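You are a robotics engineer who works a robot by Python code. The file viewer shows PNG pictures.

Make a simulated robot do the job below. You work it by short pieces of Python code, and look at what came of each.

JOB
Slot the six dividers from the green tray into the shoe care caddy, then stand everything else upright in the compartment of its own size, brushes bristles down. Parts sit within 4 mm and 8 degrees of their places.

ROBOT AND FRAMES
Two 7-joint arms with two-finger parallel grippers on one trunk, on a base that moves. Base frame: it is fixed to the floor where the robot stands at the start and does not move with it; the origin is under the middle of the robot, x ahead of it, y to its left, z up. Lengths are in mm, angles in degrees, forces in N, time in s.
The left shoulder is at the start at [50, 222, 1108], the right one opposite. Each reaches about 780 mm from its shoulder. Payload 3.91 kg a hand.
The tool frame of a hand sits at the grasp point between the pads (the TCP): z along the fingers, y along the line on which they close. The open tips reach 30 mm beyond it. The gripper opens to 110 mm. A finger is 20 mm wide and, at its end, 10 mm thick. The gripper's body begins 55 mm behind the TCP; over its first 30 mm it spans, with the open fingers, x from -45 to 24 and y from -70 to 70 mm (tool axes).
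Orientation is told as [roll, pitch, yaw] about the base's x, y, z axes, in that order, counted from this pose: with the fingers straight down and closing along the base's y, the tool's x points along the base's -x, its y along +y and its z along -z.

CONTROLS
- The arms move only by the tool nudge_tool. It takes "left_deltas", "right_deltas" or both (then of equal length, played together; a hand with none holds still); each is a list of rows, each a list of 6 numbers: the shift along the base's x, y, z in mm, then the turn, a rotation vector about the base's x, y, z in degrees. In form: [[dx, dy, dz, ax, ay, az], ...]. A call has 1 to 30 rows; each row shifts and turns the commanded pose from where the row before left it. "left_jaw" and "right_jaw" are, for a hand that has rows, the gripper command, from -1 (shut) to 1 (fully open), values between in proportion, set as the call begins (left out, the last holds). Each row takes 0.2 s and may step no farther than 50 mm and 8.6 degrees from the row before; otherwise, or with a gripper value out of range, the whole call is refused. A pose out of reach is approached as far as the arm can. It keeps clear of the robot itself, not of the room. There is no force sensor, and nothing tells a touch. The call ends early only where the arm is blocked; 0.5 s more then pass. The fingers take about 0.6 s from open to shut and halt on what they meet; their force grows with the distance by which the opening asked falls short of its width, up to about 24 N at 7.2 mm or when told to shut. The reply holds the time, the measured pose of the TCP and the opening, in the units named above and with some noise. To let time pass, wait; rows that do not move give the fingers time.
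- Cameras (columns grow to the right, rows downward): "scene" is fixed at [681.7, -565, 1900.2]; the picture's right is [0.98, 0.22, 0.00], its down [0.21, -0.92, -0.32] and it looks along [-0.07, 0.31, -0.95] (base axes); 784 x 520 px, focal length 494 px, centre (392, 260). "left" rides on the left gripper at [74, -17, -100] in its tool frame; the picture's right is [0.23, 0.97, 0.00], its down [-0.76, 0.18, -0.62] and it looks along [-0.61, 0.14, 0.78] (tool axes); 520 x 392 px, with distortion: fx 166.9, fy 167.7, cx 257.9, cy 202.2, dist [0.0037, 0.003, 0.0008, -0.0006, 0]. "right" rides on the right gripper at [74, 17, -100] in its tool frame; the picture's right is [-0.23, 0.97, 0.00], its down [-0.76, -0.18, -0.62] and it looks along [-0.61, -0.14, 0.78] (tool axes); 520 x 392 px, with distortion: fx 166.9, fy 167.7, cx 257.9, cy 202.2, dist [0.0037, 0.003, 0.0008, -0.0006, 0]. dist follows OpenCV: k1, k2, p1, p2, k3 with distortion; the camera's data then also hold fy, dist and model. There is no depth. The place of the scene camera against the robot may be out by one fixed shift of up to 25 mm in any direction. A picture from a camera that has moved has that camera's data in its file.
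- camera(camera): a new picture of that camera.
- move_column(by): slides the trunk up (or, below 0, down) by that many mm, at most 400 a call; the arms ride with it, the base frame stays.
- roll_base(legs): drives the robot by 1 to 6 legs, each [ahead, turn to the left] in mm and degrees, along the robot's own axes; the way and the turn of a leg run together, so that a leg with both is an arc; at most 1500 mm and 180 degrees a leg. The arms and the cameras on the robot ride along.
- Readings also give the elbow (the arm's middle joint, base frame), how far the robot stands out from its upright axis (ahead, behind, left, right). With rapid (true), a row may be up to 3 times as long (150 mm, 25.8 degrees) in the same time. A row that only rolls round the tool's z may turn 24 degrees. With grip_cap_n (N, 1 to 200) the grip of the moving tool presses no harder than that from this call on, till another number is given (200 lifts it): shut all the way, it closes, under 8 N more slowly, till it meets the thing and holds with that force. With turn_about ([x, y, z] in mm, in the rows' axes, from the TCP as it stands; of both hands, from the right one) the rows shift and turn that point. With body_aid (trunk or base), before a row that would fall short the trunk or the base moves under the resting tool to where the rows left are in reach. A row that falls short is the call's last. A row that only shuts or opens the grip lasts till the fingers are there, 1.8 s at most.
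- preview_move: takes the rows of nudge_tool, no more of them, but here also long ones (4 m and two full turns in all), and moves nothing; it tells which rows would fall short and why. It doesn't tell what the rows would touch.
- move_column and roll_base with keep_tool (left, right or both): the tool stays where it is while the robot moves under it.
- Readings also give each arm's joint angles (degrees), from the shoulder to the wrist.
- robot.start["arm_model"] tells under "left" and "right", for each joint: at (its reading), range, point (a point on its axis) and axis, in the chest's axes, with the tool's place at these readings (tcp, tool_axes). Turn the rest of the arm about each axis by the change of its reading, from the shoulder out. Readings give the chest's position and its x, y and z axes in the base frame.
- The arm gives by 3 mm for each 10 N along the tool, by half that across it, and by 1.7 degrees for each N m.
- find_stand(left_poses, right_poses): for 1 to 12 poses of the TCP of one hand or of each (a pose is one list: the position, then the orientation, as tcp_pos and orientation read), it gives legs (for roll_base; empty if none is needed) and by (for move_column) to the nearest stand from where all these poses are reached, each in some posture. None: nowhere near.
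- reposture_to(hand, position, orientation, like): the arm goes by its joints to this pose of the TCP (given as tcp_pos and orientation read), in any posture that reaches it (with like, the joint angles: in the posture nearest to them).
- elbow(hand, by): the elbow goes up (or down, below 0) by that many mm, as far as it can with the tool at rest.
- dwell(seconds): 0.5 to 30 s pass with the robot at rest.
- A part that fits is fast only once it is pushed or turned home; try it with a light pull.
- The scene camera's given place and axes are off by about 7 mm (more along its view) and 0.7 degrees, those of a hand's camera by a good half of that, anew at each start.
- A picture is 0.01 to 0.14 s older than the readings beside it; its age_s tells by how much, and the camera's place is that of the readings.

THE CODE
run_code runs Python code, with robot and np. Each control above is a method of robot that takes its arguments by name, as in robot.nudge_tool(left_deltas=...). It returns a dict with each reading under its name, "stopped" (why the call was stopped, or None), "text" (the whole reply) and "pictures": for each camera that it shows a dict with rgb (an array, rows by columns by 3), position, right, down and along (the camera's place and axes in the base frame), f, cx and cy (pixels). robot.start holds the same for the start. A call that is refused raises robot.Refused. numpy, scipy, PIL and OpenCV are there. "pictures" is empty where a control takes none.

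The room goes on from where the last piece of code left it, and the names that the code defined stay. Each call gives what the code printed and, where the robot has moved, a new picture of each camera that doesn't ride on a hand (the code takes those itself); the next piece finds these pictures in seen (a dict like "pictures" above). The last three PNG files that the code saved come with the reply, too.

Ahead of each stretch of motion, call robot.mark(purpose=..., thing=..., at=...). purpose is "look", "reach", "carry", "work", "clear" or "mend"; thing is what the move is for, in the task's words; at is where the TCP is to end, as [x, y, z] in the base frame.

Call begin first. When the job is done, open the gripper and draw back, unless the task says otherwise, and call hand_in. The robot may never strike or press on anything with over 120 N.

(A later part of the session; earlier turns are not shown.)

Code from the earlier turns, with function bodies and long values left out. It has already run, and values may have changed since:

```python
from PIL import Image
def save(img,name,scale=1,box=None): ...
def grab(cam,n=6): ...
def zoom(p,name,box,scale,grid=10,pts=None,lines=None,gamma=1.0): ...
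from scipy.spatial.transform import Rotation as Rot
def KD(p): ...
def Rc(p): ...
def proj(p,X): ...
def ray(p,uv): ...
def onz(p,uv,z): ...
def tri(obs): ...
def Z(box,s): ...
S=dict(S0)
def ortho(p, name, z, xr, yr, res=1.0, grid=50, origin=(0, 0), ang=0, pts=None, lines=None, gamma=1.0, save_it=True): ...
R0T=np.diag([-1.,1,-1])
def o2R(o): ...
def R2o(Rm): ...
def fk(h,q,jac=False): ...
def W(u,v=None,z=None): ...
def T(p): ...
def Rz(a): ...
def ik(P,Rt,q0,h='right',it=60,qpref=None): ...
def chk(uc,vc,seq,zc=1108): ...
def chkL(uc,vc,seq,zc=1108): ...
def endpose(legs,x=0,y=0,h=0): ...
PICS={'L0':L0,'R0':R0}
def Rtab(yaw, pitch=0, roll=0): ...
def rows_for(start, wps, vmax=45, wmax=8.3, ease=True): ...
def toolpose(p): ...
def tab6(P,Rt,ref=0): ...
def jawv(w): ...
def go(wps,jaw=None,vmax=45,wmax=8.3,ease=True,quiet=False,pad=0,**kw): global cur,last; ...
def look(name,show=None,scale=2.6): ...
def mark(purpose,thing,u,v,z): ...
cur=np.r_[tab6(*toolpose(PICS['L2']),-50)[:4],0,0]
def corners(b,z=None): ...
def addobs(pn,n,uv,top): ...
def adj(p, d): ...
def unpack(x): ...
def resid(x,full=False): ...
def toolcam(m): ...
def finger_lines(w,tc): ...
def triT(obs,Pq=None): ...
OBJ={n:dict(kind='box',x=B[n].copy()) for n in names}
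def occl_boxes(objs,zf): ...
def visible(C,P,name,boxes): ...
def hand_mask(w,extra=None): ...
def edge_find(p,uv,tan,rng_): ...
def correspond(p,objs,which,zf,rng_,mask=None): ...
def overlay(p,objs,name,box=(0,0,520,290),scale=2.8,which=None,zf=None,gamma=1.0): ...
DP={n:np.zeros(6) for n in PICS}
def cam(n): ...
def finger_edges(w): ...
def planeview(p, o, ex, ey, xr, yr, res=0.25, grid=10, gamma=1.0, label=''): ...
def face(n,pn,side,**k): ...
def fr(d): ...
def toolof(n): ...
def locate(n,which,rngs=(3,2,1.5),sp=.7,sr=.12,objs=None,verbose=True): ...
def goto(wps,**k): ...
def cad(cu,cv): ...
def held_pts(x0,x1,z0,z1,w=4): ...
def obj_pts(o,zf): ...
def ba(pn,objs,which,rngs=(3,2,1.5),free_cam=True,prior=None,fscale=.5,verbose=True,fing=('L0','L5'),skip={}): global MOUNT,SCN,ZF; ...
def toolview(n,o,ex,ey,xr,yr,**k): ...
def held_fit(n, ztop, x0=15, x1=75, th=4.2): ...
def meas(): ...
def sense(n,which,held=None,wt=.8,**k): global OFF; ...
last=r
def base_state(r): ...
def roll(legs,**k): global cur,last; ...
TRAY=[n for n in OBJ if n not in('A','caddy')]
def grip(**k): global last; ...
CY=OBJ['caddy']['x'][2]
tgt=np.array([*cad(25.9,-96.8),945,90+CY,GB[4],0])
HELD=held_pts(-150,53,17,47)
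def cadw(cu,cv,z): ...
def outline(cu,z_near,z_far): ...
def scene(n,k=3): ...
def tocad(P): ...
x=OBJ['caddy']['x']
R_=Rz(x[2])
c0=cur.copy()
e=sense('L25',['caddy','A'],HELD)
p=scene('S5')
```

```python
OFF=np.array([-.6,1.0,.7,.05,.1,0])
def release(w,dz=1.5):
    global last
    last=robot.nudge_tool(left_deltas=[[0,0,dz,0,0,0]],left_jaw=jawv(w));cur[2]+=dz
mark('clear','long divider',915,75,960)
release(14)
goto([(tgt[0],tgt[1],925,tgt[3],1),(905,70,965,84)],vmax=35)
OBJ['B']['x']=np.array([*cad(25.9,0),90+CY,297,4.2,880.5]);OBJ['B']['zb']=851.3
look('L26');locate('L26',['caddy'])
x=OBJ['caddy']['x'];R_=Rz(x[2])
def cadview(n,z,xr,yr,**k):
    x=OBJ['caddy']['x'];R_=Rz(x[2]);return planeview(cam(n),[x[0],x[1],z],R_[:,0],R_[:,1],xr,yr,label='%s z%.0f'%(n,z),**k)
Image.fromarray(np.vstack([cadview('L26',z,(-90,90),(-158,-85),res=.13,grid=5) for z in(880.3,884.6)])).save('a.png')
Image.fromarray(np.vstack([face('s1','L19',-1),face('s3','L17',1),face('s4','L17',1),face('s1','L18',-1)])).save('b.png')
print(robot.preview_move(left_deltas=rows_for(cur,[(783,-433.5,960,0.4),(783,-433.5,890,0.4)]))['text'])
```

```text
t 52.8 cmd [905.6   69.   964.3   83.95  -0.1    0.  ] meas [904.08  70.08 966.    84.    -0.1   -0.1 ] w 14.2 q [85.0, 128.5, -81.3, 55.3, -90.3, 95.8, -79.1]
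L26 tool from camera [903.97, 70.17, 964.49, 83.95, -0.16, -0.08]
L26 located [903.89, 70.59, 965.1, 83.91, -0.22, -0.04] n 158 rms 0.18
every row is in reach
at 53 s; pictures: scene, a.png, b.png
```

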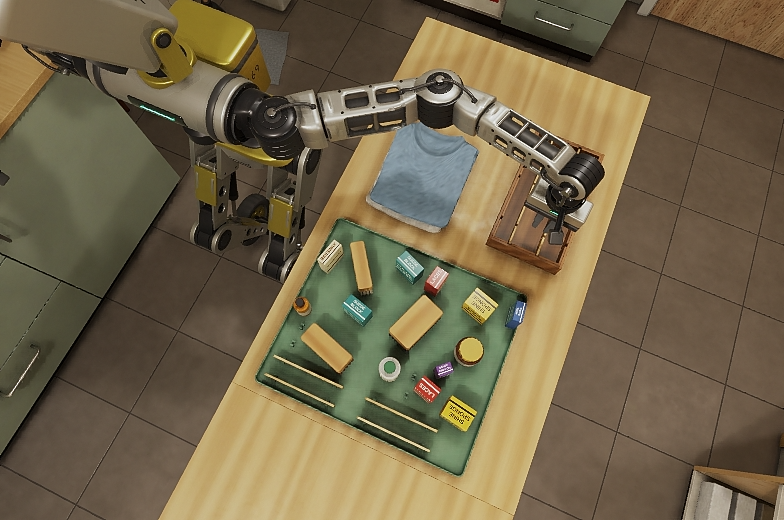

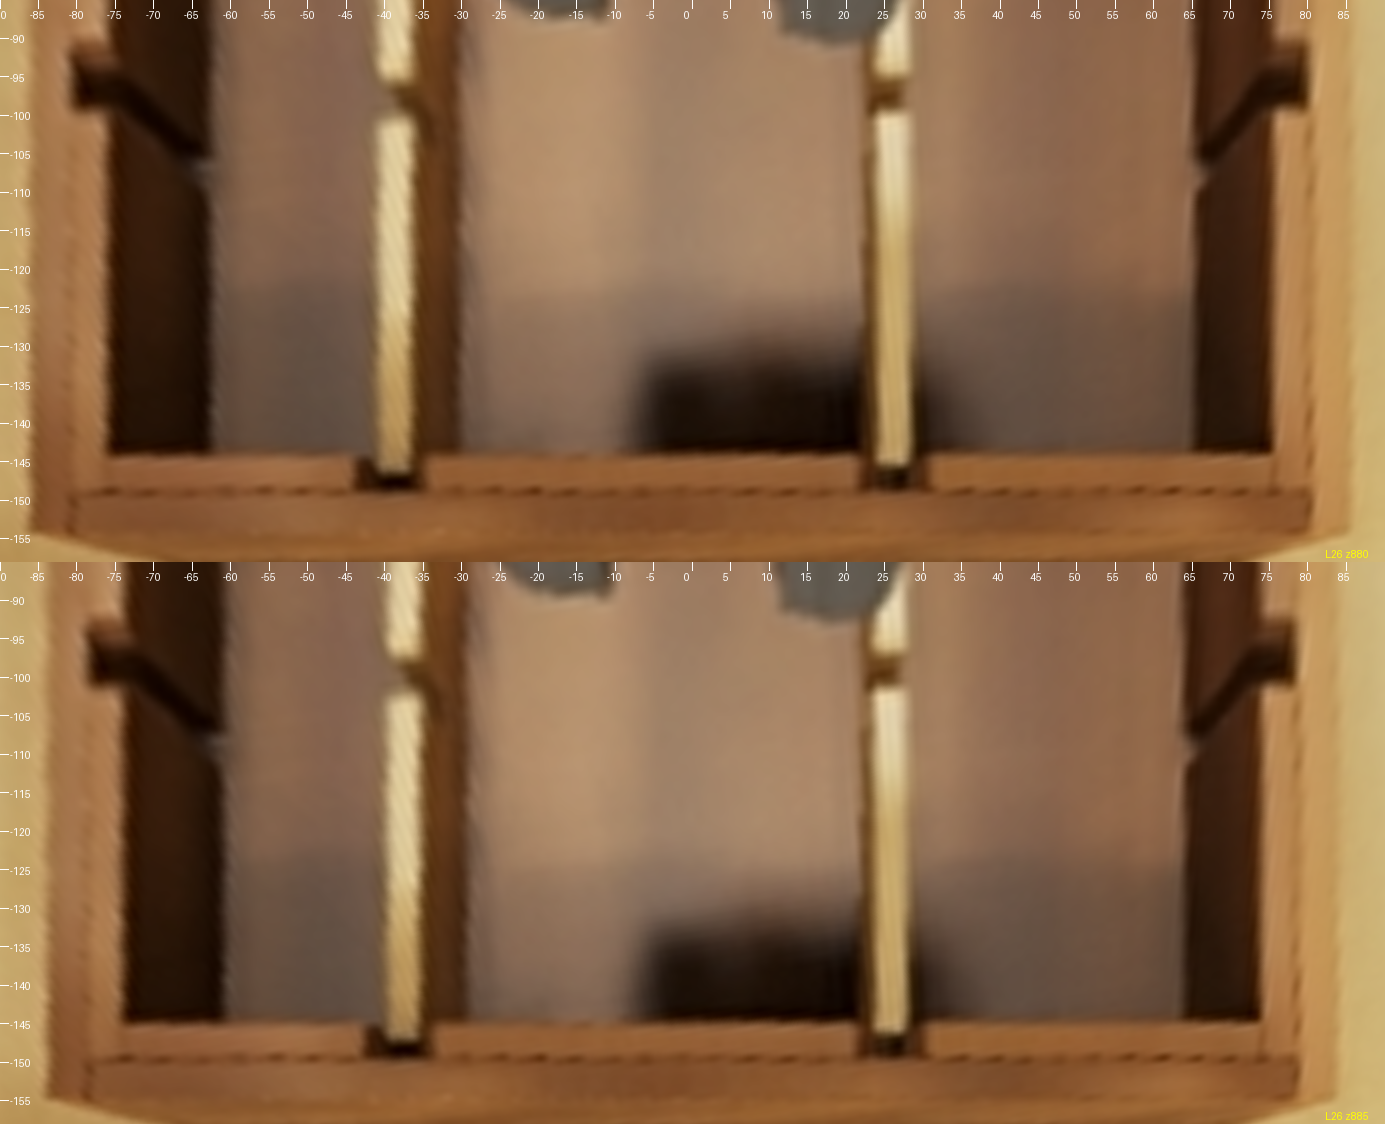

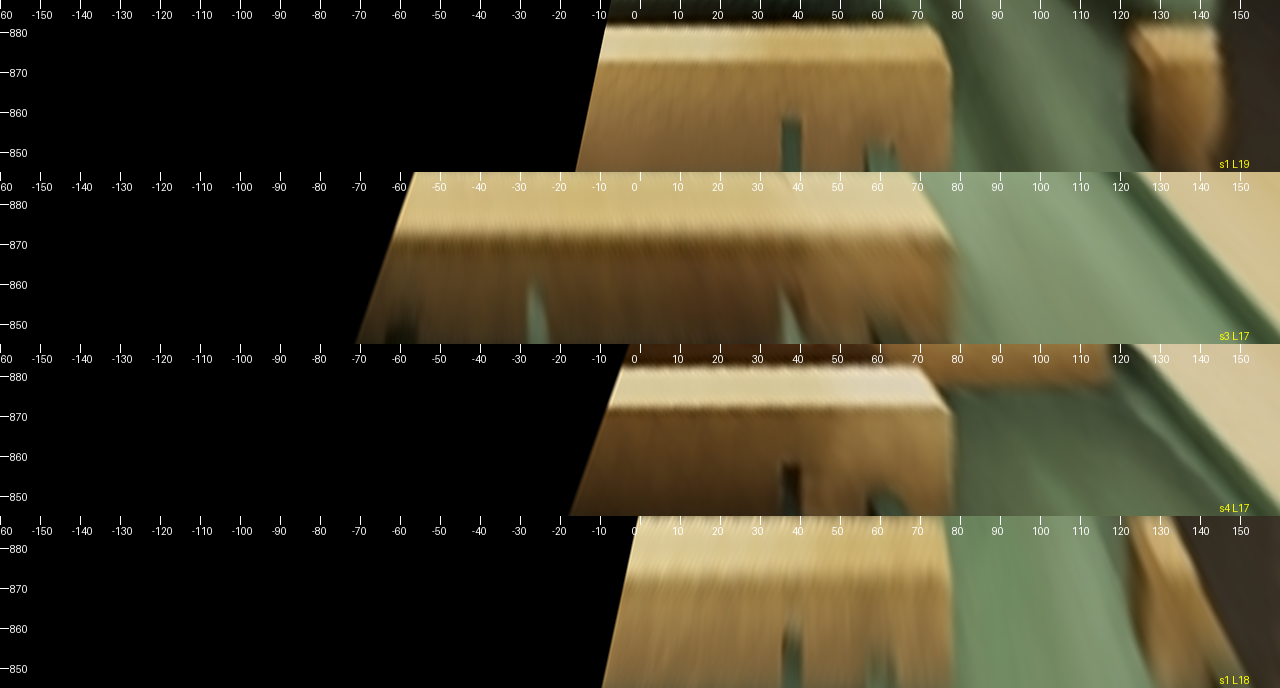

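```python
TRAY=[n for n in TRAY if n!='B'];NP=[27]
def nxt():
    NP[0]+=1;return 'L%d'%(NP[0]-1)
def on(n,g):
    x=OBJ[n]['x'];return x[0]+g*np.cos(np.radians(x[2])),x[1]+g*np.sin(np.radians(x[2]))
OFF=np.array([-1,1.1,.9,.12,0,0])
u,v=on('s4',-6);mark('reach','short divider',u,v,890)
goto([(800,-370,968,10),(u,v,945,.35),(u,v,912,.35)])
n=nxt();e=sense(n,TRAY);print(e-[u,v,912,.35,0,0]);overlay(cam(n),OBJ,'a.png',which=TRAY)
```

```text
t 56.0 cmd [ 785.76 -434.67  911.1     0.23    0.      0.  ] meas [ 784.28 -432.11  912.3     0.2     0.      0.2 ] w 14.2 q [82.6, 63.0, -76.0, 36.6, -98.1, 92.0, -116.9]
L27 tool from camera [783.89, -431.96, 911.4, 0.12, 0.06, 0.24]
L27 located [784.91, -431.98, 912.02, 0.15, 0.09, 0.17] n 201 rms 0.30
pose [ 784.78 -432.    912.08    0.17    0.06    0.18] OFF [-0.98  2.67  0.98 -0.06  0.06  0.18]
[ 0.02  1.57  0.08 -0.18  0.06  0.18]
at 56 s; pictures: scene, a.png
```

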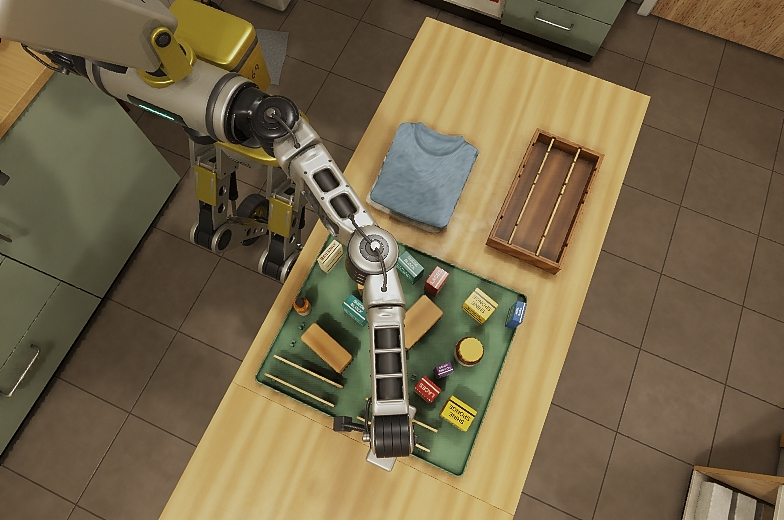

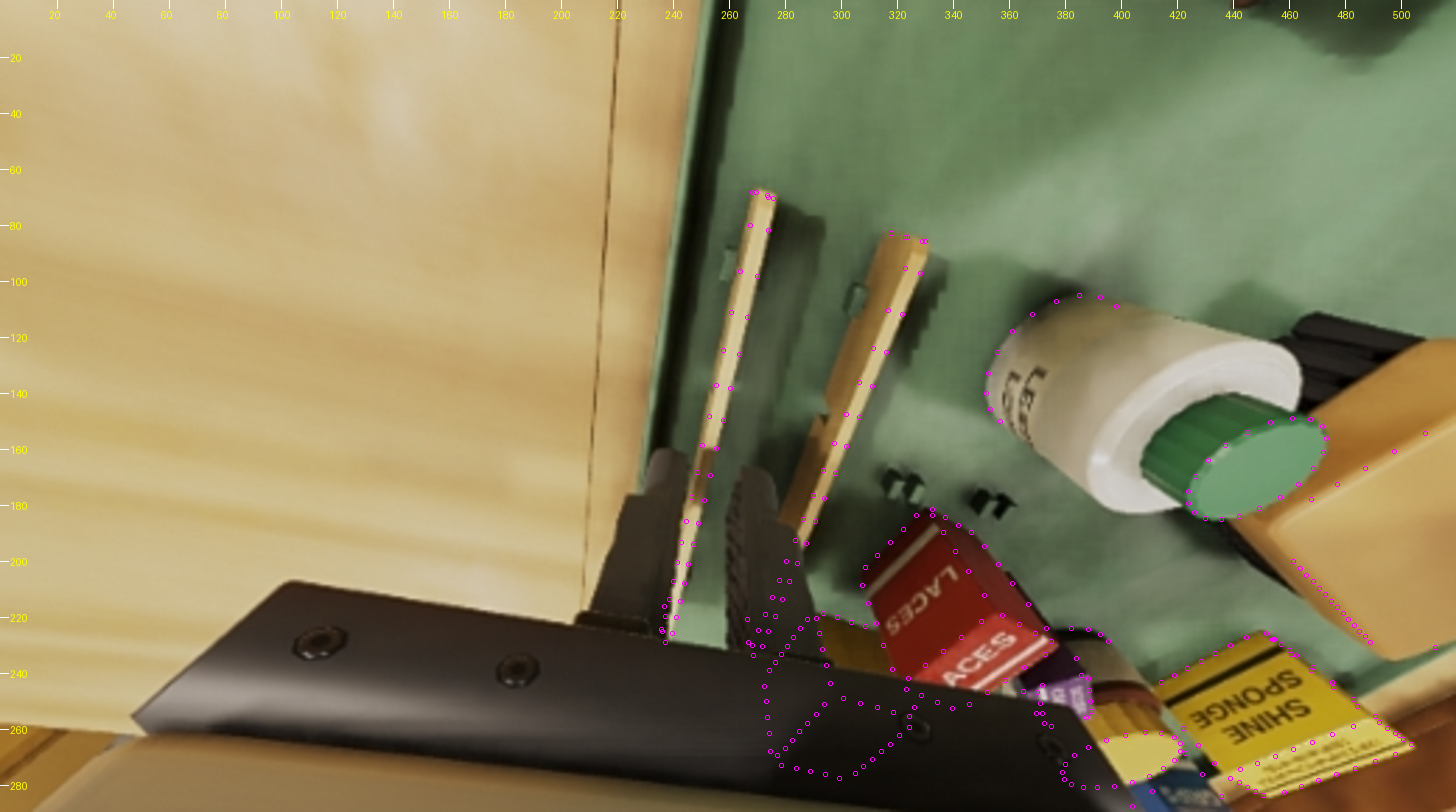

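```python
OFF[1]=2.3
goto((u,v,890,.35),vmax=15);grip()
TRAY.remove('s4');n=nxt();G=sense(n,TRAY);NG=n
held_fit(n,G[2]-872.5,18,66)
Image.fromarray(toolview(n,[0,0,G[2]-872.5],[1,0,0],[0,1,0],(40,100),(-10,10),res=.045,grid=2)).save('a.png')
```

```text
t 57.0 cmd [ 785.73 -435.87  889.02    0.41   -0.06   -0.18] meas [ 784.91 -435.24  889.9     0.2    -0.3    -0.2 ] w 14.2 q [79.5, 62.6, -75.7, 36.0, -97.0, 88.8, -117.0]
grip 3.0 [ 785.07 -435.01  889.9     0.2    -0.3    -0.2 ]
L28 tool from camera [784.96, -434.1, 890.06, 0.11, -0.15, -0.13]
L28 located [785.06, -434.08, 890.55, 0.21, -0.18, -0.36] n 149 rms 0.29
pose [ 785.06 -434.26  890.42    0.2    -0.23   -0.3 ] OFF [-0.67  1.61  1.4  -0.21 -0.17 -0.11]
L28 edges: slope deg [0.1  0.08] y at x=45 [ 2.09 -2.09]
at 58 s; pictures: scene, a.png
```

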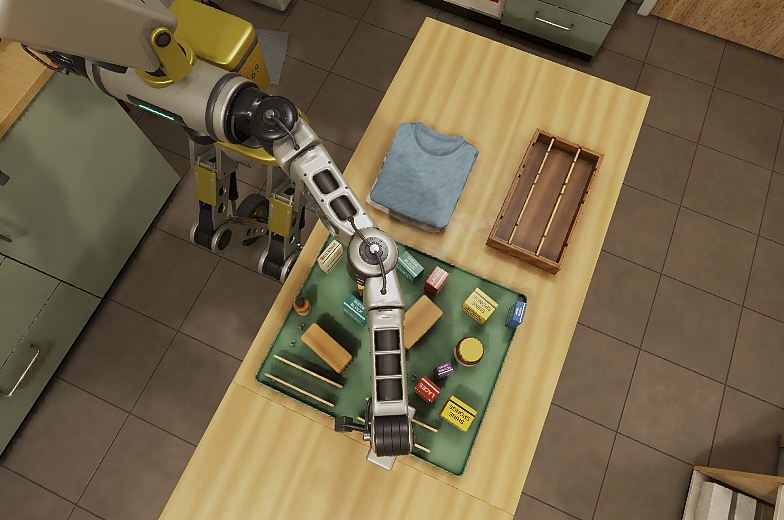

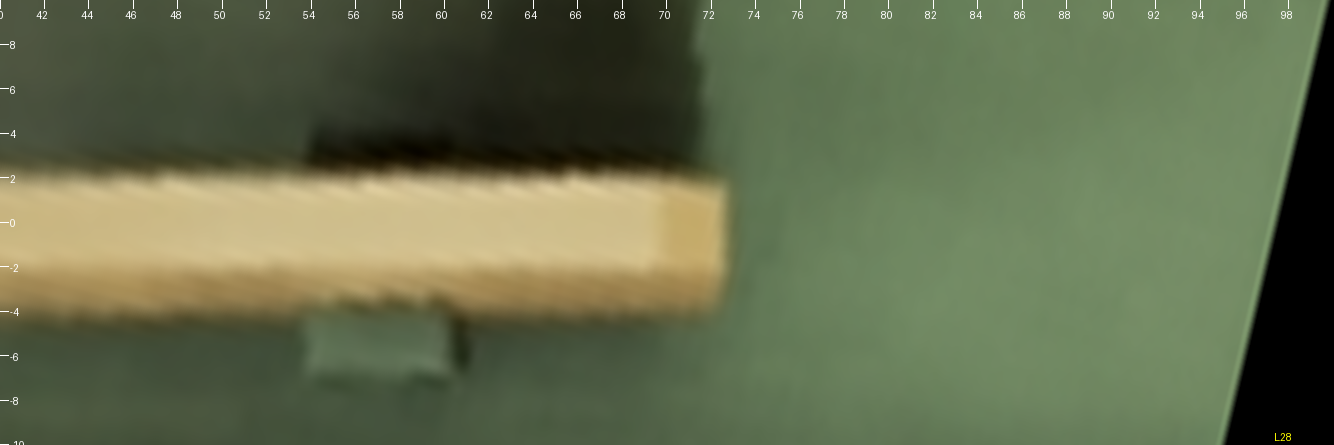

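```python
WALL=884.6;CFL=851.3
def short_pose(cv,xe,hb,p0,dcu,zb,tilt):
    # xe: visible end in tool x; hb: bottom below the TCP; p0: pitch at which the divider is level
    xc=xe-78.1                                  # divider centre in tool x
    yaw=180+OBJ['caddy']['x'][2]
    Rt=Rz(yaw)@Rot.from_euler('y',p0+tilt,degrees=True).as_matrix()@R0T
    return np.r_[np.array([*cad(dcu,cv),zb])-Rt@np.array([xc,0,hb]),yaw,p0+tilt,0]
def steps(wps,counts):
    global cur,last
    rows=[];a=cur.copy()
    for w,c in zip(wps,counts):
        b=np.array(w,float)-OFF
        for k in range(c):
            A,B_=a+(b-a)*k/c,a+(b-a)*(k+1)/c
            rows.append([float(x) for x in np.r_[W(B_[:3]-A[:3]),Rot.from_matrix(Rtab(*B_[3:])@Rtab(*A[3:]).T).as_rotvec(degrees=True)]])
        a=b
    last=robot.nudge_tool(left_deltas=rows);cur=a
    if last['stopped']: print('STOPPED',last['stopped']);cur=meas()
    print('t',last['time'],'cmd',cur,'meas',meas())
def carry_short(cv,xe,via):
    global SPz,HELD
    hb=G[2]-843.6;SPz=lambda dcu,zb,tilt:short_pose(cv,xe,hb,G[4],dcu,zb,tilt)
    h=SPz(.8,WALL+9,2.5);mark('carry','short divider',*SPz(0,CFL,0)[:3])
    goto([(G[0],G[1],925,G[3]),(G[0],G[1]+10,980,G[3]+5)]+via+[(h[0],h[1],975,h[3]-4,2),h],vmax=42)
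    HELD=held_pts(-90,xe+1,17,47)
    n=nxt();e=sense(n,['caddy','A','B'],HELD);print('err',e-h)
    overlay(cam(n),OBJ,'a.png',which=['caddy','A','B'])
    zt=e[2]-WALL+np.sin(np.radians(e[4]))*xe
    Image.fromarray(np.vstack([toolview(NG,[0,0,hb-29],[1,0,0],[0,1,0],(40,100),(-10,10),res=.045,grid=2),toolview(n,[0,0,hb-29],[1,0,0],[0,1,0],(40,100),(-10,10),res=.045,grid=2),cadview(n,WALL,(40,100),(cv-10,cv+10),res=.045,grid=2)])).save('b.png')
    return n
OFF=np.array([-.6,1.0,.5,.05,.1,0])
n=carry_short(-96.8,72.8,[(860,-80,985,130)])
```

```text
t 63.0 cmd [905.29  78.6  940.09 178.9    2.17   0.  ] meas [904.48  79.75 941.2  178.7    2.1   -0.3 ] w 3.0 q [90.7, 131.0, -85.8, 58.4, -93.6, 91.8, 15.9]
L29 tool from camera [902.56, 79.77, 941.22, 178.58, 2.14, -0.29]
L29 located [904.68, 81.07, 940.44, 178.66, 2.07, -0.28] n 246 rms 0.33
pose [904.64  80.81 940.59 178.68   2.08  -0.29] OFF [-0.65  2.21  0.5  -0.23 -0.09 -0.29]
err [-0.05  1.21  0.   -0.28 -0.19 -0.29]
at 63 s; pictures: scene, a.png, b.png
```

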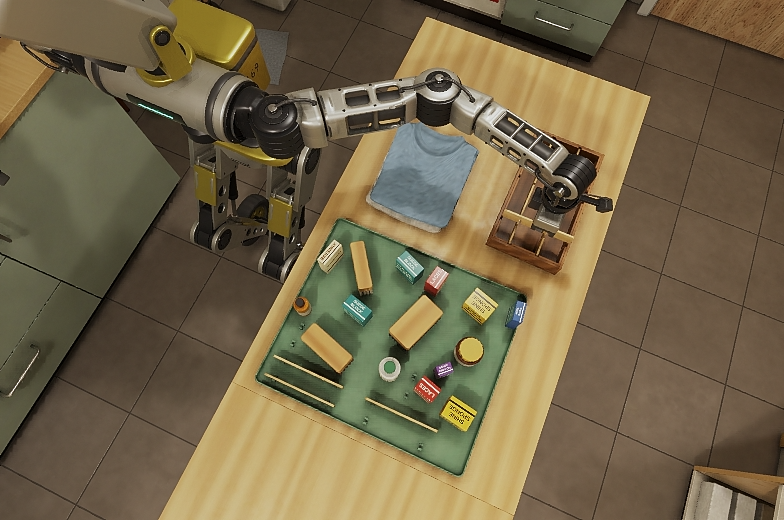

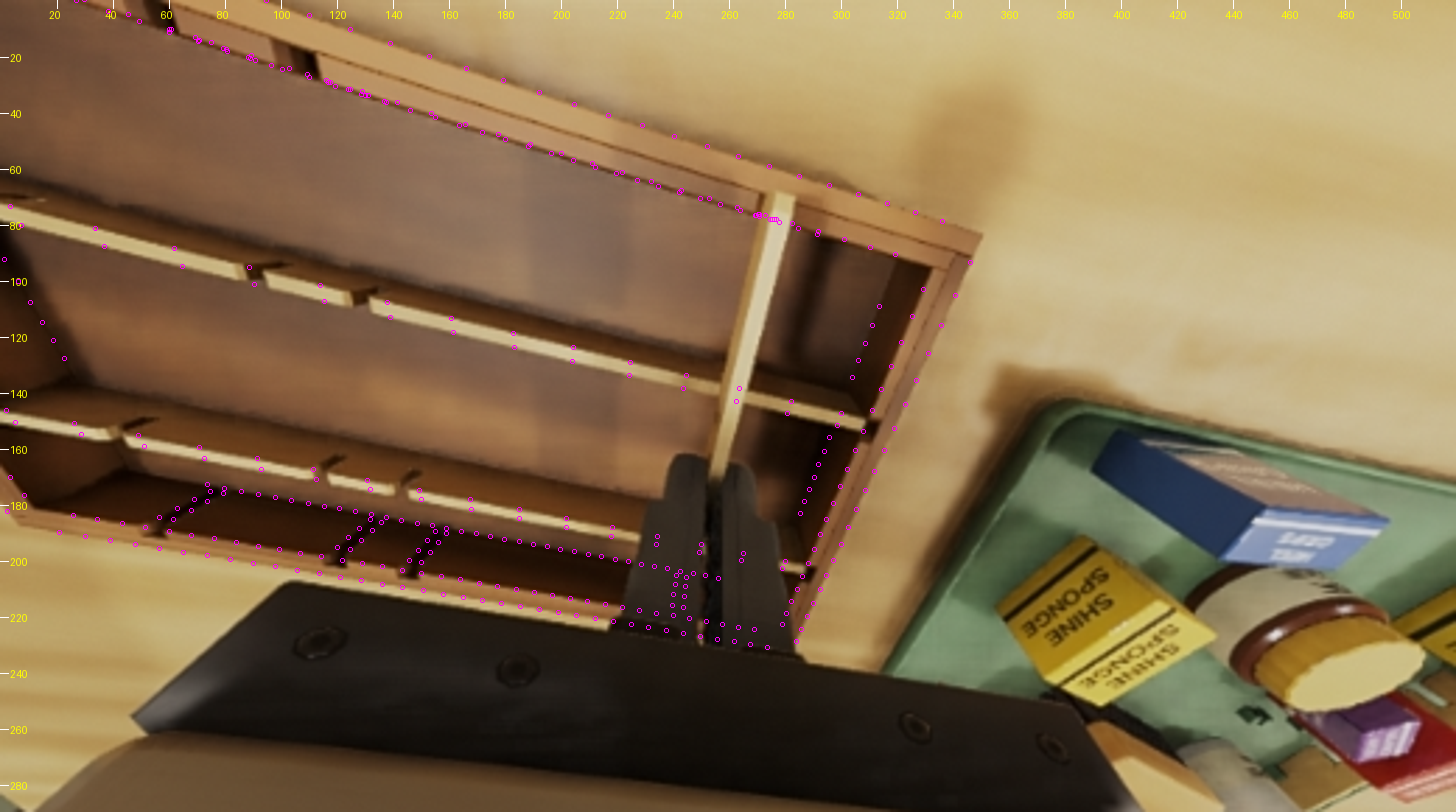

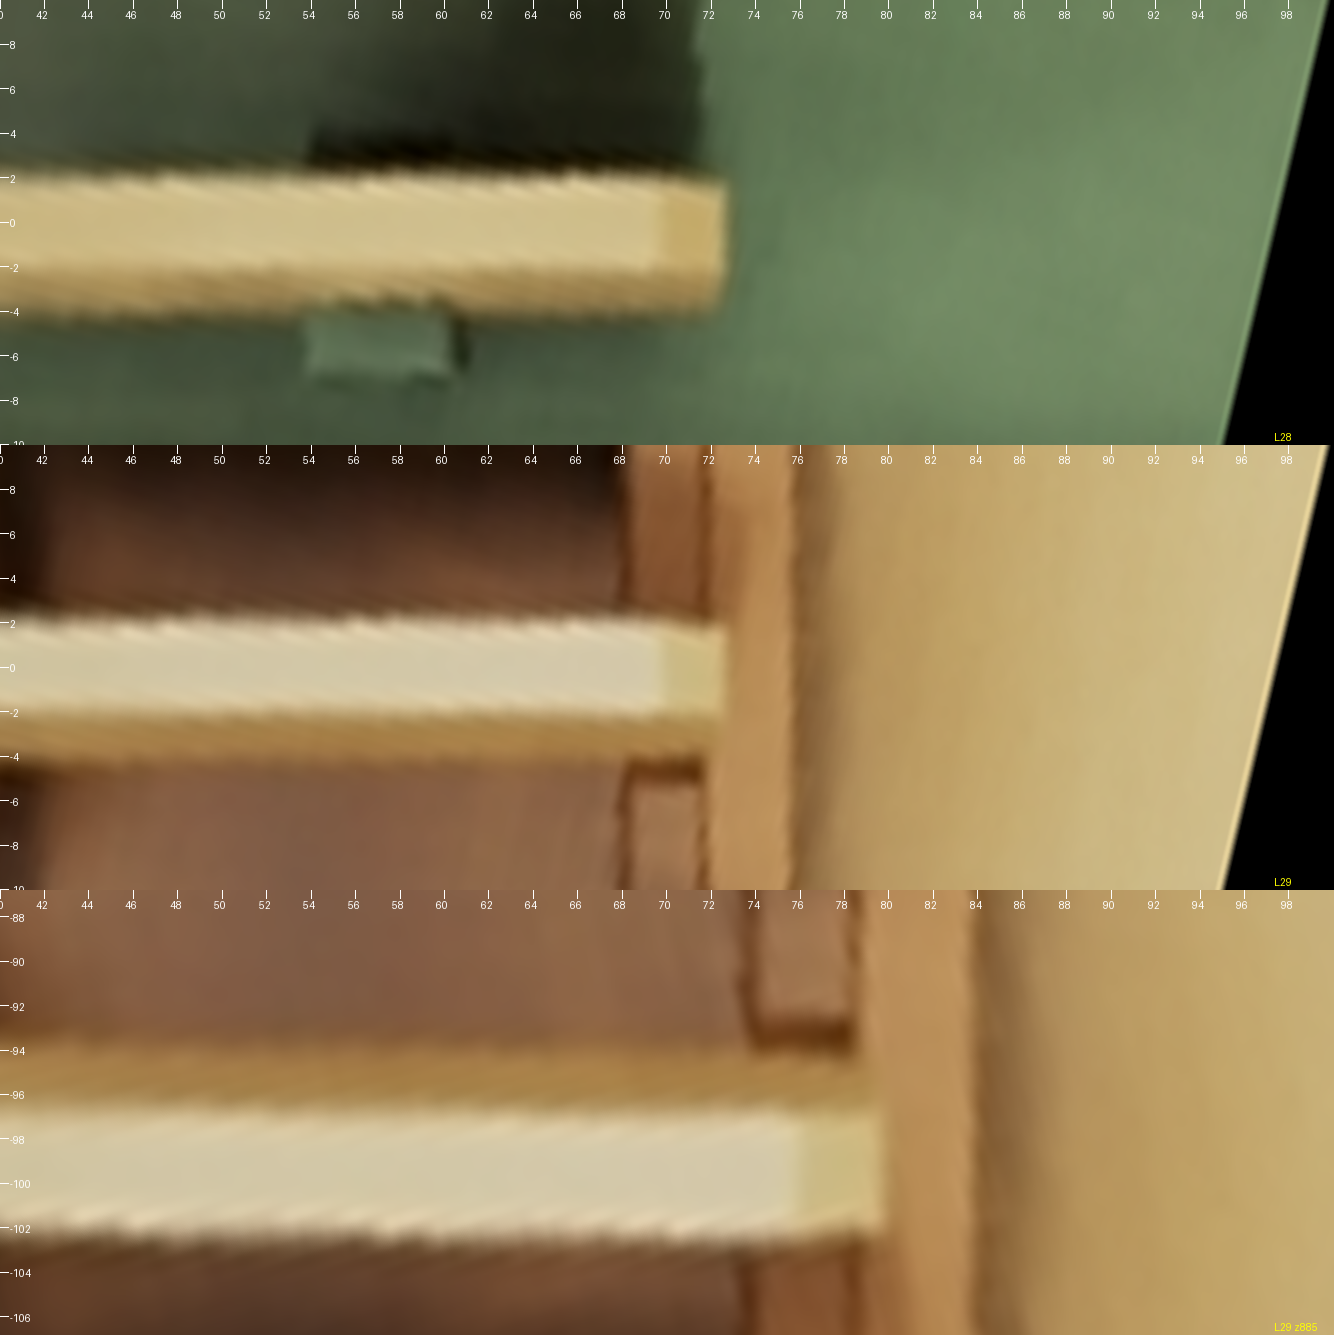

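```python
CP=['S','L5','L6','L10','L11','L12','L13','L14','L15','L16','L22','L23','L24','L25','L26','L29']
SK={n:('A','B') for n in CP[:9]};SK.update({n:('B',) for n in CP[9:14]})
O2={k:OBJ[k] for k in('caddy','A','B')}
ba(CP,O2,['caddy','A','B'],rngs=(2.5,1.5),free_cam=False,skip=SK,prior={'A':np.array([1,.01,.3,.01,.3,1]),'B':np.array([1,.01,.3,.01,.3,1])})
for n in CP[1:]:print(n,DP[n].round(2).tolist())
print(toolof('L29'),tocad(OBJ['A']['x'][:3]),tocad(OBJ['B']['x'][:3]))
overlay(cam('L29'),O2,'a.png',(0,0,200,225),6)
Image.fromarray(np.hstack([cadview('L29',z,(-90,90),(-30,165),res=.27,grid=10) for z in(880.3,884.6)])).save('b.png')
```

```text
n 3085 rms 0.205 mount [4.15, 2.76, 4.43, -0.07, 0.22, -0.29] [0.01, 0.01, 0.01, 0.01, 0.01, 0.01] ZF [843.44 841.01]
caddy   [902.4, 176.27, -1.08, 167.47, 309.3, 884.83, 9.81, 851.25, 109.37, 45.11, 17.15, -96.77, -38.08, 25.92, 5.0] sd [0.1, 0.2, 0.0, 0.1, 0.3, 0.1, 0.0, 0.2, 0.3, 0.2, 0.2, 0.1, 4.0, 4.0, 0.1]
A       [864.03, 177.06, 88.95, 297.0, 4.27, 881.17] sd [0.2, 0.0, 0.1, 0.0, 0.1, 0.3]
B       [928.36, 175.98, 88.93, 297.0, 4.13, 880.97] sd [0.2, 0.0, 0.1, 0.0, 0.1, 0.6]
L5 [0.33, -0.13, -0.24, -0.03, -0.04, 0.07]
L6 [-0.08, -0.28, -0.37, 0.09, -0.06, 0.03]
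L10 [-0.36, -0.07, -0.48, 0.02, -0.05, -0.01]
L11 [0.19, -0.51, 0.66, -0.0, 0.03, 0.04]
L12 [0.61, 0.09, 0.15, -0.02, 0.11, -0.02]
L13 [0.87, -0.26, 0.05, 0.0, 0.12, -0.0]
L14 [-0.24, -0.69, 0.33, 0.02, 0.02, -0.04]
L15 [0.4, 0.76, 0.5, -0.09, 0.03, -0.01]
L16 [0.26, 0.74, -0.37, -0.06, -0.0, -0.04]
L22 [-0.19, -0.32, -0.11, 0.03, -0.05, 0.02]
L23 [0.86, -0.14, -0.26, -0.03, 0.1, 0.02]
L24 [-0.17, -0.08, -0.1, 0.02, -0.03, 0.04]
L25 [0.39, -0.24, -0.51, -0.01, 0.04, 0.04]
L26 [-0.01, 0.46, 0.0, -0.05, -0.02, 0.03]
L29 [-0.6, -1.67, -0.79, 0.17, -0.02, -0.04]
[904.5   80.84 940.65 178.59   2.29  -0.36] [-38.37   0.06  88.95] [25.97  0.2  88.93]
at 63 s; pictures: a.png, b.png
```

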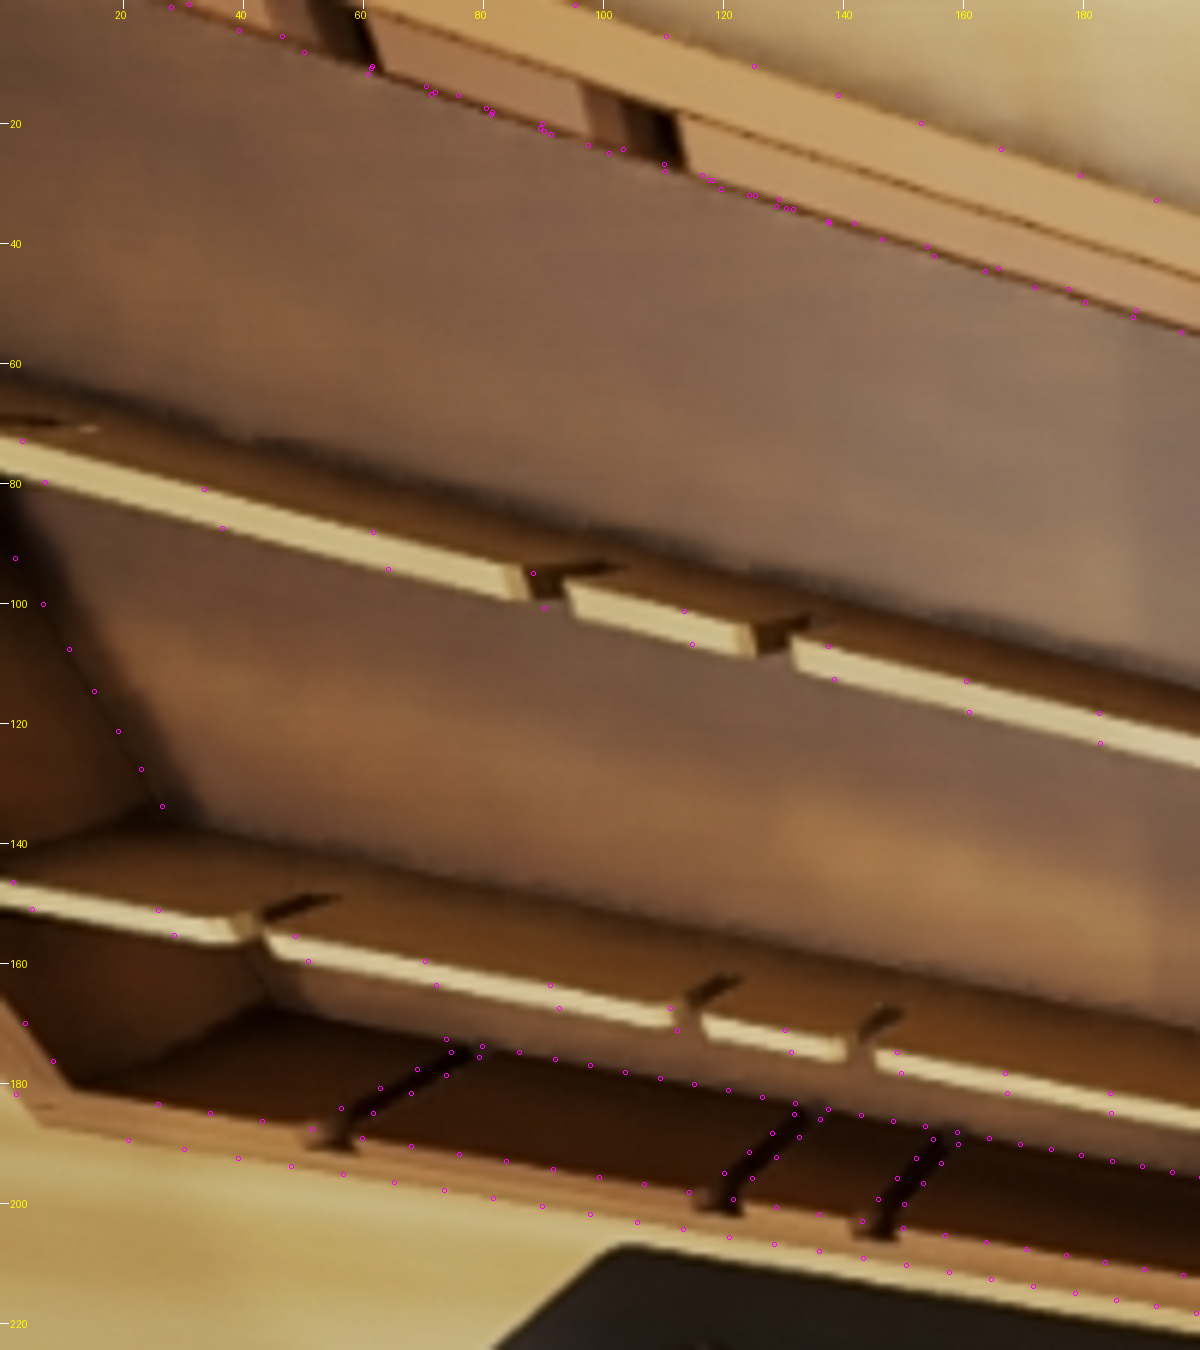

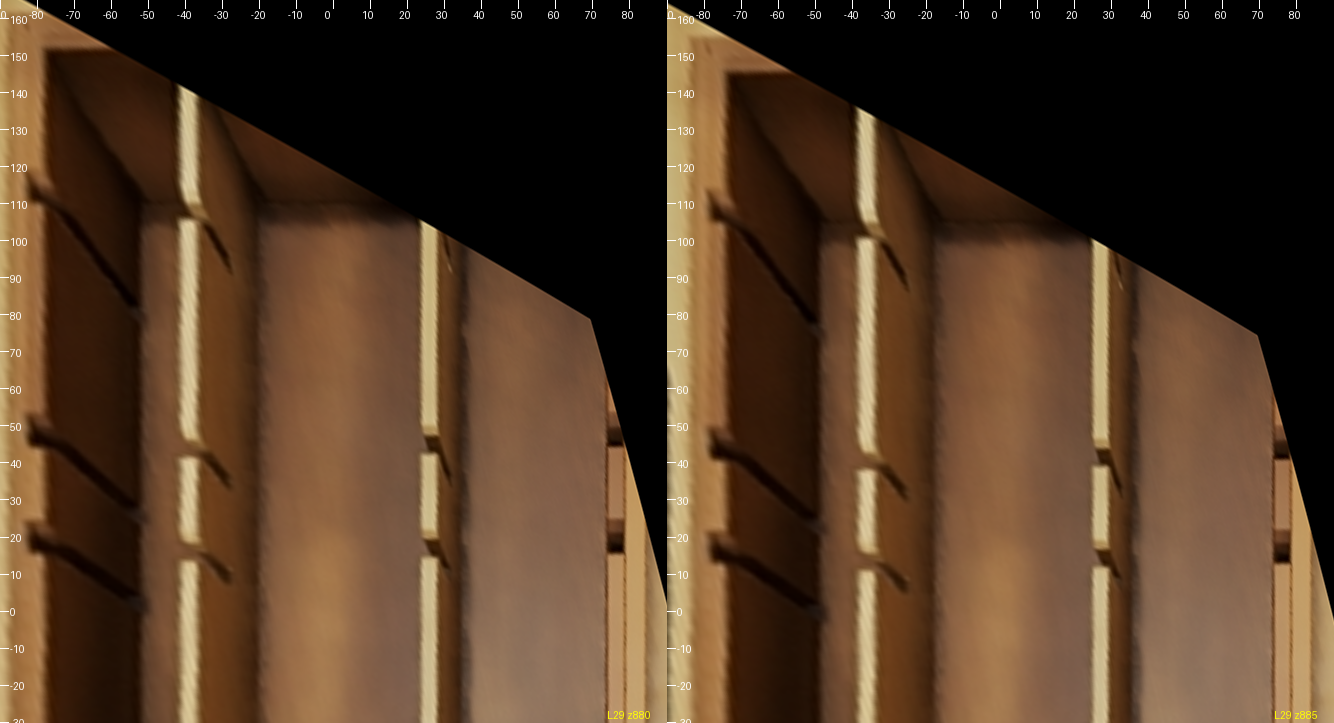

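```python
WALL=884.8
OFF=np.array([904.5,80.7,940.65,178.64,2.17,-.3])-cur;OFF[3:]*=.7;print(OFF)
def dip_short():
    mark('work','short divider',*SPz(0,CFL,0)[:3])
    steps([SPz(.8,WALL-1.4,2.5),SPz(-.5,WALL-1.5,2.5),SPz(-.4,WALL-6,0),SPz(0,WALL-14,0)],[2,2,2,1])
def check_short(cv,zb):
    n=nxt();e=sense(n,['caddy','A','B'],HELD);print('err',e-SPz(0,zb,0));hb=G[2]-843.6
    Image.fromarray(np.vstack([toolview(NG,[0,0,hb-29],[1,0,0],[0,1,0],(10,100),(-10,10),res=.07,grid=2),toolview(n,[0,0,hb-29],[1,0,0],[0,1,0],(10,100),(-10,10),res=.07,grid=2)])).save('b.png')
    p=scene('St',1);c=proj(p,cadw(0,cv,885))[0].astype(int)
    zt=e[2]-hb+29
    zoom(p,'a.png',(c[0]-45,c[1]-30,c[0]+45,c[1]+30),13,10,pts=proj(p,[cadw(cu,cv,zt) for cu in(-75,-60,-40,40,60,75)]))
    return e
dip_short();e=check_short(-96.8,WALL-14)
```

```text
[-0.79  2.1   0.56 -0.18 -0.   -0.21]
t 64.7 cmd [906.85  77.29 917.03 179.1   -0.22   0.21] meas [905.84  79.11 918.8  179.2   -0.     0.3 ]
L30 tool from camera [905.59, 78.18, 918.05, 179.17, 0.06, 0.12]
L30 located [905.97, 79.57, 917.73, 179.12, 0.1, 0.04] n 195 rms 0.23
pose [905.94  79.48 917.94 179.15   0.06   0.14] OFF [-0.9   2.19  0.91  0.05  0.28 -0.07]
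err [-0.11  0.09  0.35  0.23  0.28  0.14]
at 65 s; pictures: scene, b.png, a.png
```

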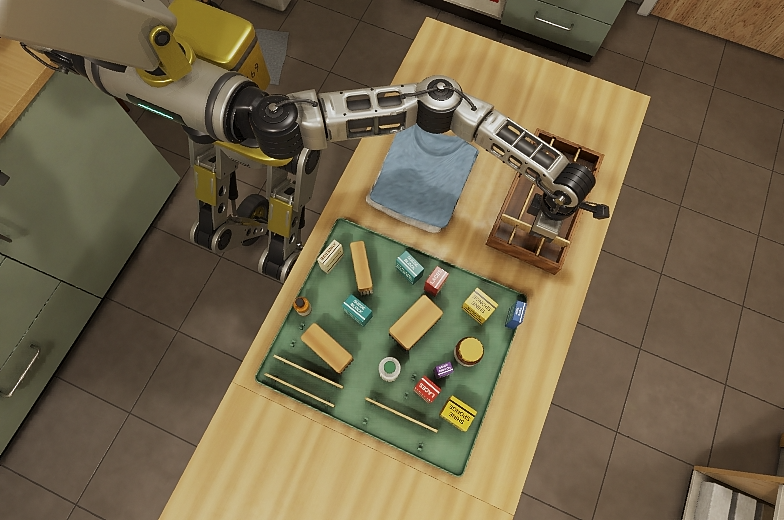

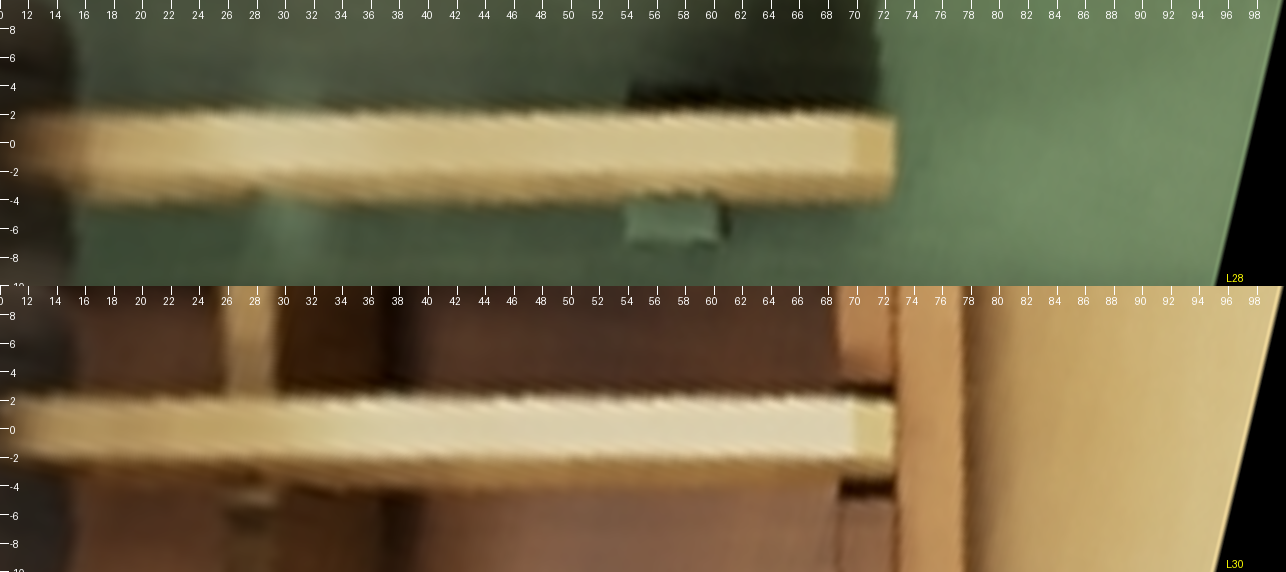

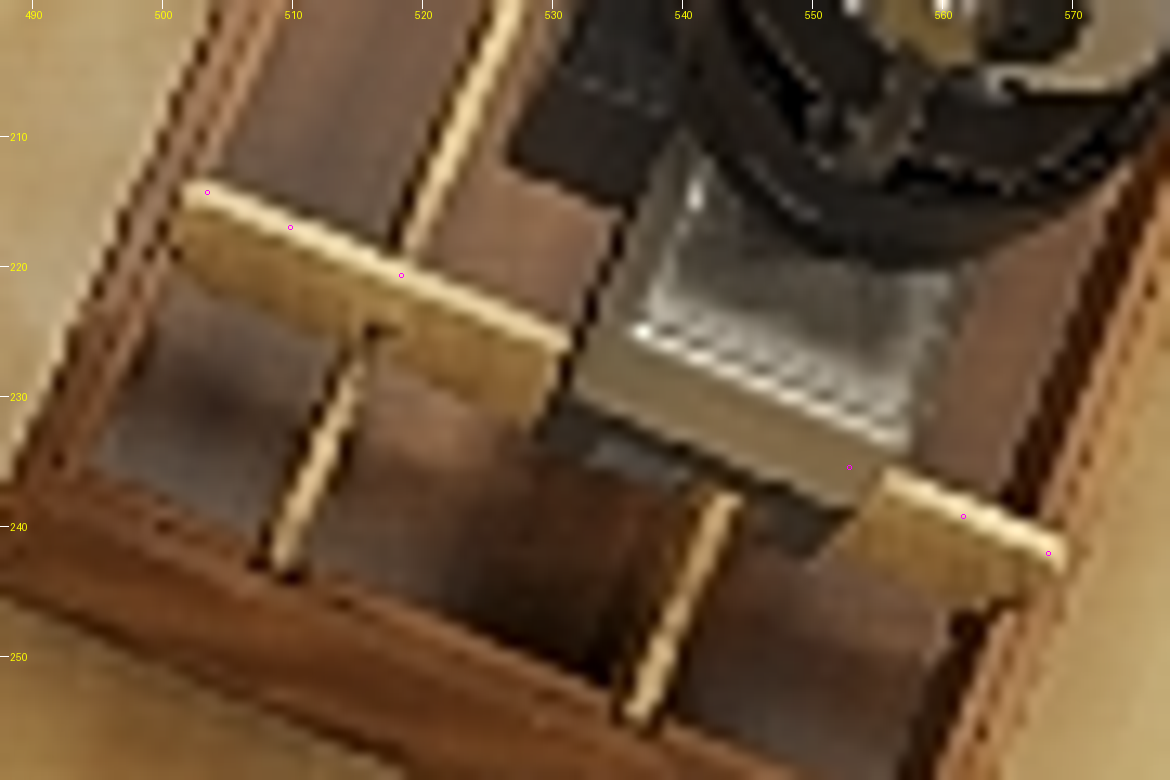

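```python
def seat_short(cv):
    OFF[3:]*=.5
    steps([SPz(0,WALL-24,0),SPz(0,CFL-1.5,0)],[2,2]);return check_short(cv,CFL)
e=seat_short(-96.8)
```

```text
t 65.7 cmd [906.96  77.2  895.69 178.89  -0.37   0.03] meas [905.68  78.87 898.7  178.7   -0.1    0.1 ]
L31 tool from camera [905.2, 79.03, 898.38, 178.69, -0.11, 0.12]
L31 located [905.94, 79.86, 898.03, 178.65, -0.03, 0.12] n 117 rms 0.22
pose [905.89  79.66 898.16 178.67  -0.06   0.11] OFF [-1.07  2.46  2.48 -0.22  0.31  0.08]
err [-0.17  0.27  0.07 -0.25  0.17  0.11]
at 66 s; pictures: scene, b.png, a.png
```

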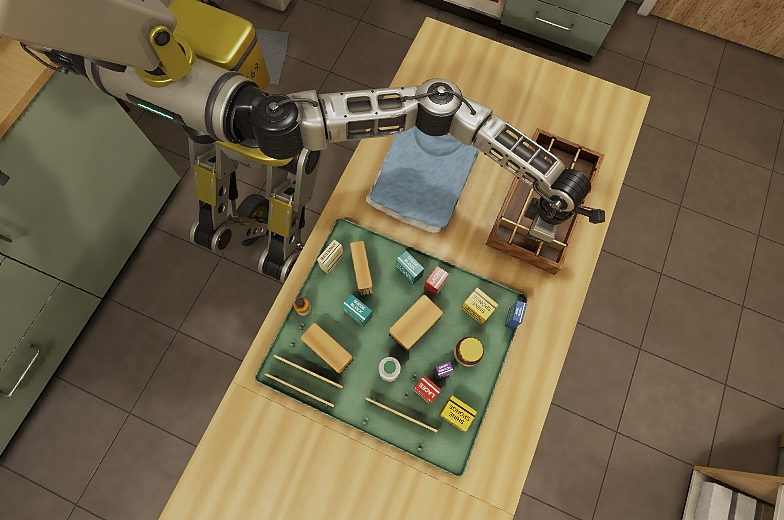

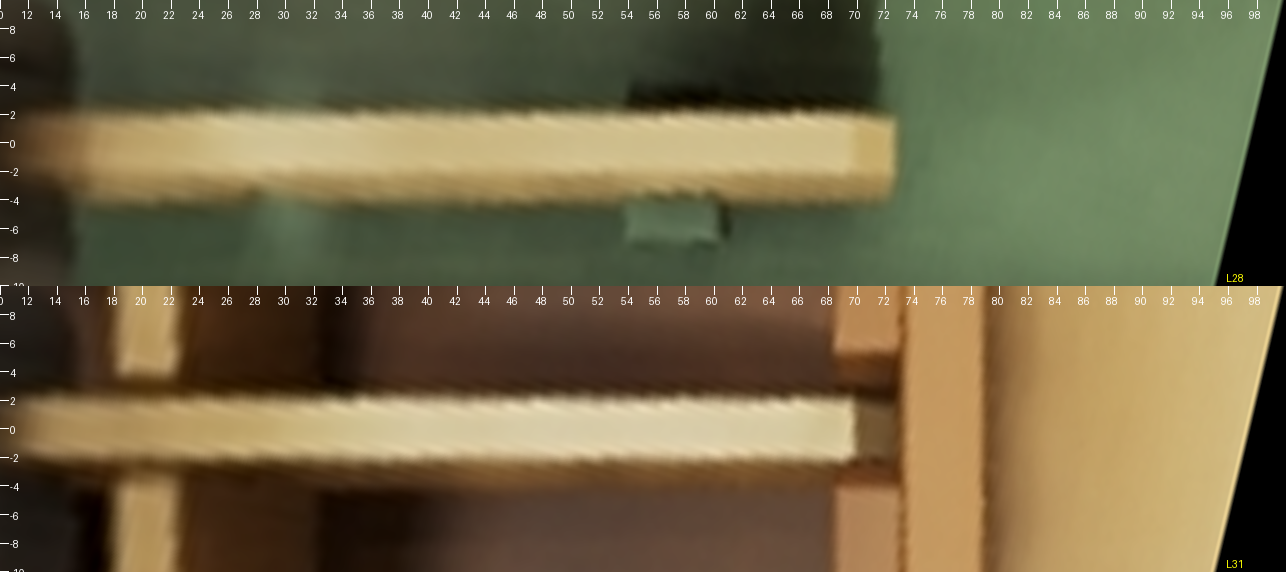

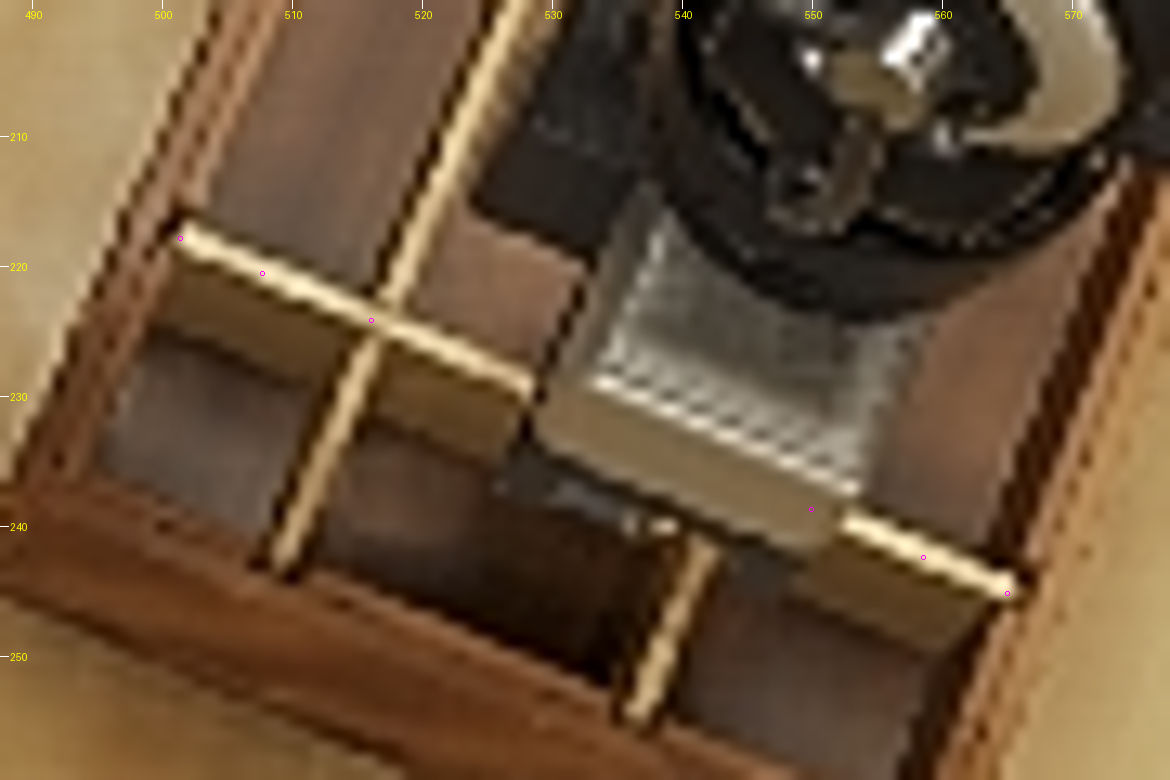

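```python
CADDY=['caddy','A','B']
def placed_short(n,cv):
    OBJ[n]['x']=np.array([*cad(0,cv),OBJ['caddy']['x'][2],156.2,4.2,880.8]);OBJ[n]['zb']=CFL;CADDY.append(n)
def leave_short(n,cv):
    global OFF
    OFF=np.array([-.9,2.0,.7,0,0,0]);p=SPz(0,CFL,0);mark('clear','short divider',p[0],p[1],930)
    release(14);placed_short(n,cv);return p
def fetch_short(name,g,via):
    global G,NG,OFF
    u,v=on(name,g);y=OBJ[name]['x'][2];mark('reach','short divider',u,v,890)
    goto(via+[(u,v+15,975,y+6),(u,v,945,y),(u,v,912,y)])
    n=nxt();e=sense(n,TRAY);err=e-[u,v,912,y,0,0];print('err',err)
    if np.abs(err[:2]).max()>3.5: print('check');overlay(cam(n),OBJ,'a.png',which=TRAY);return
    OFF[3:]*=.5
    goto((u,v,890,y),vmax=15);grip()
    TRAY.remove(name);n=nxt();G=sense(n,TRAY);NG=n
    held_fit(n,G[2]-872.5,18,60)
    Image.fromarray(toolview(n,[0,0,G[2]-872.5],[1,0,0],[0,1,0],(40,100),(-10,10),res=.045,grid=2)).save('a.png')
p=leave_short('s4',-96.8)
fetch_short('s3',9,[(p[0],p[1],925,p[3]),(p[0]-10,p[1]-20,975,p[3]-10)])
```

```text
t 71.5 cmd [ 799.68 -395.74  911.3     0.35    0.      0.  ] meas [ 800.42 -392.23  912.8     0.4     0.1     0.2 ] w 14.0 q [76.1, 72.0, -70.0, 47.2, -97.7, 92.3, -115.5]
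L32 tool from camera [798.6, -392.4, 911.61, 0.21, 0.19, 0.19]
L32 located [799.63, -391.91, 911.94, 0.21, 0.21, 0.13] n 177 rms 0.29
pose [ 799.79 -391.97  912.11    0.28    0.17    0.16] OFF [ 0.11  3.77  0.81 -0.07  0.17  0.16]
err [ 1.01  1.77  0.11 -0.07  0.17  0.16]
t 72.3 cmd [ 798.67 -397.5   889.19    0.38   -0.08   -0.08] meas [ 797.91 -394.98  889.2     0.4     0.      0.2 ] w 14.0 q [73.2, 71.4, -69.3, 46.8, -97.2, 90.0, -115.3]
grip 3.0 [ 799.48 -394.66  890.1     0.4     0.1     0.1 ]
L33 tool from camera [799.91, -394.19, 890.11, 0.32, 0.1, 0.11]
L33 located [798.99, -393.75, 890.55, 0.34, 0.21, 0.01] n 138 rms 0.31
pose [ 799.09 -393.93  890.46    0.36    0.17    0.05] OFF [ 0.42  3.57  1.27 -0.02  0.25  0.13]
L33 edges: slope deg [ 0.03 -0.22] y at x=45 [ 1.95 -2.2 ]
at 73 s; pictures: scene, a.png
```

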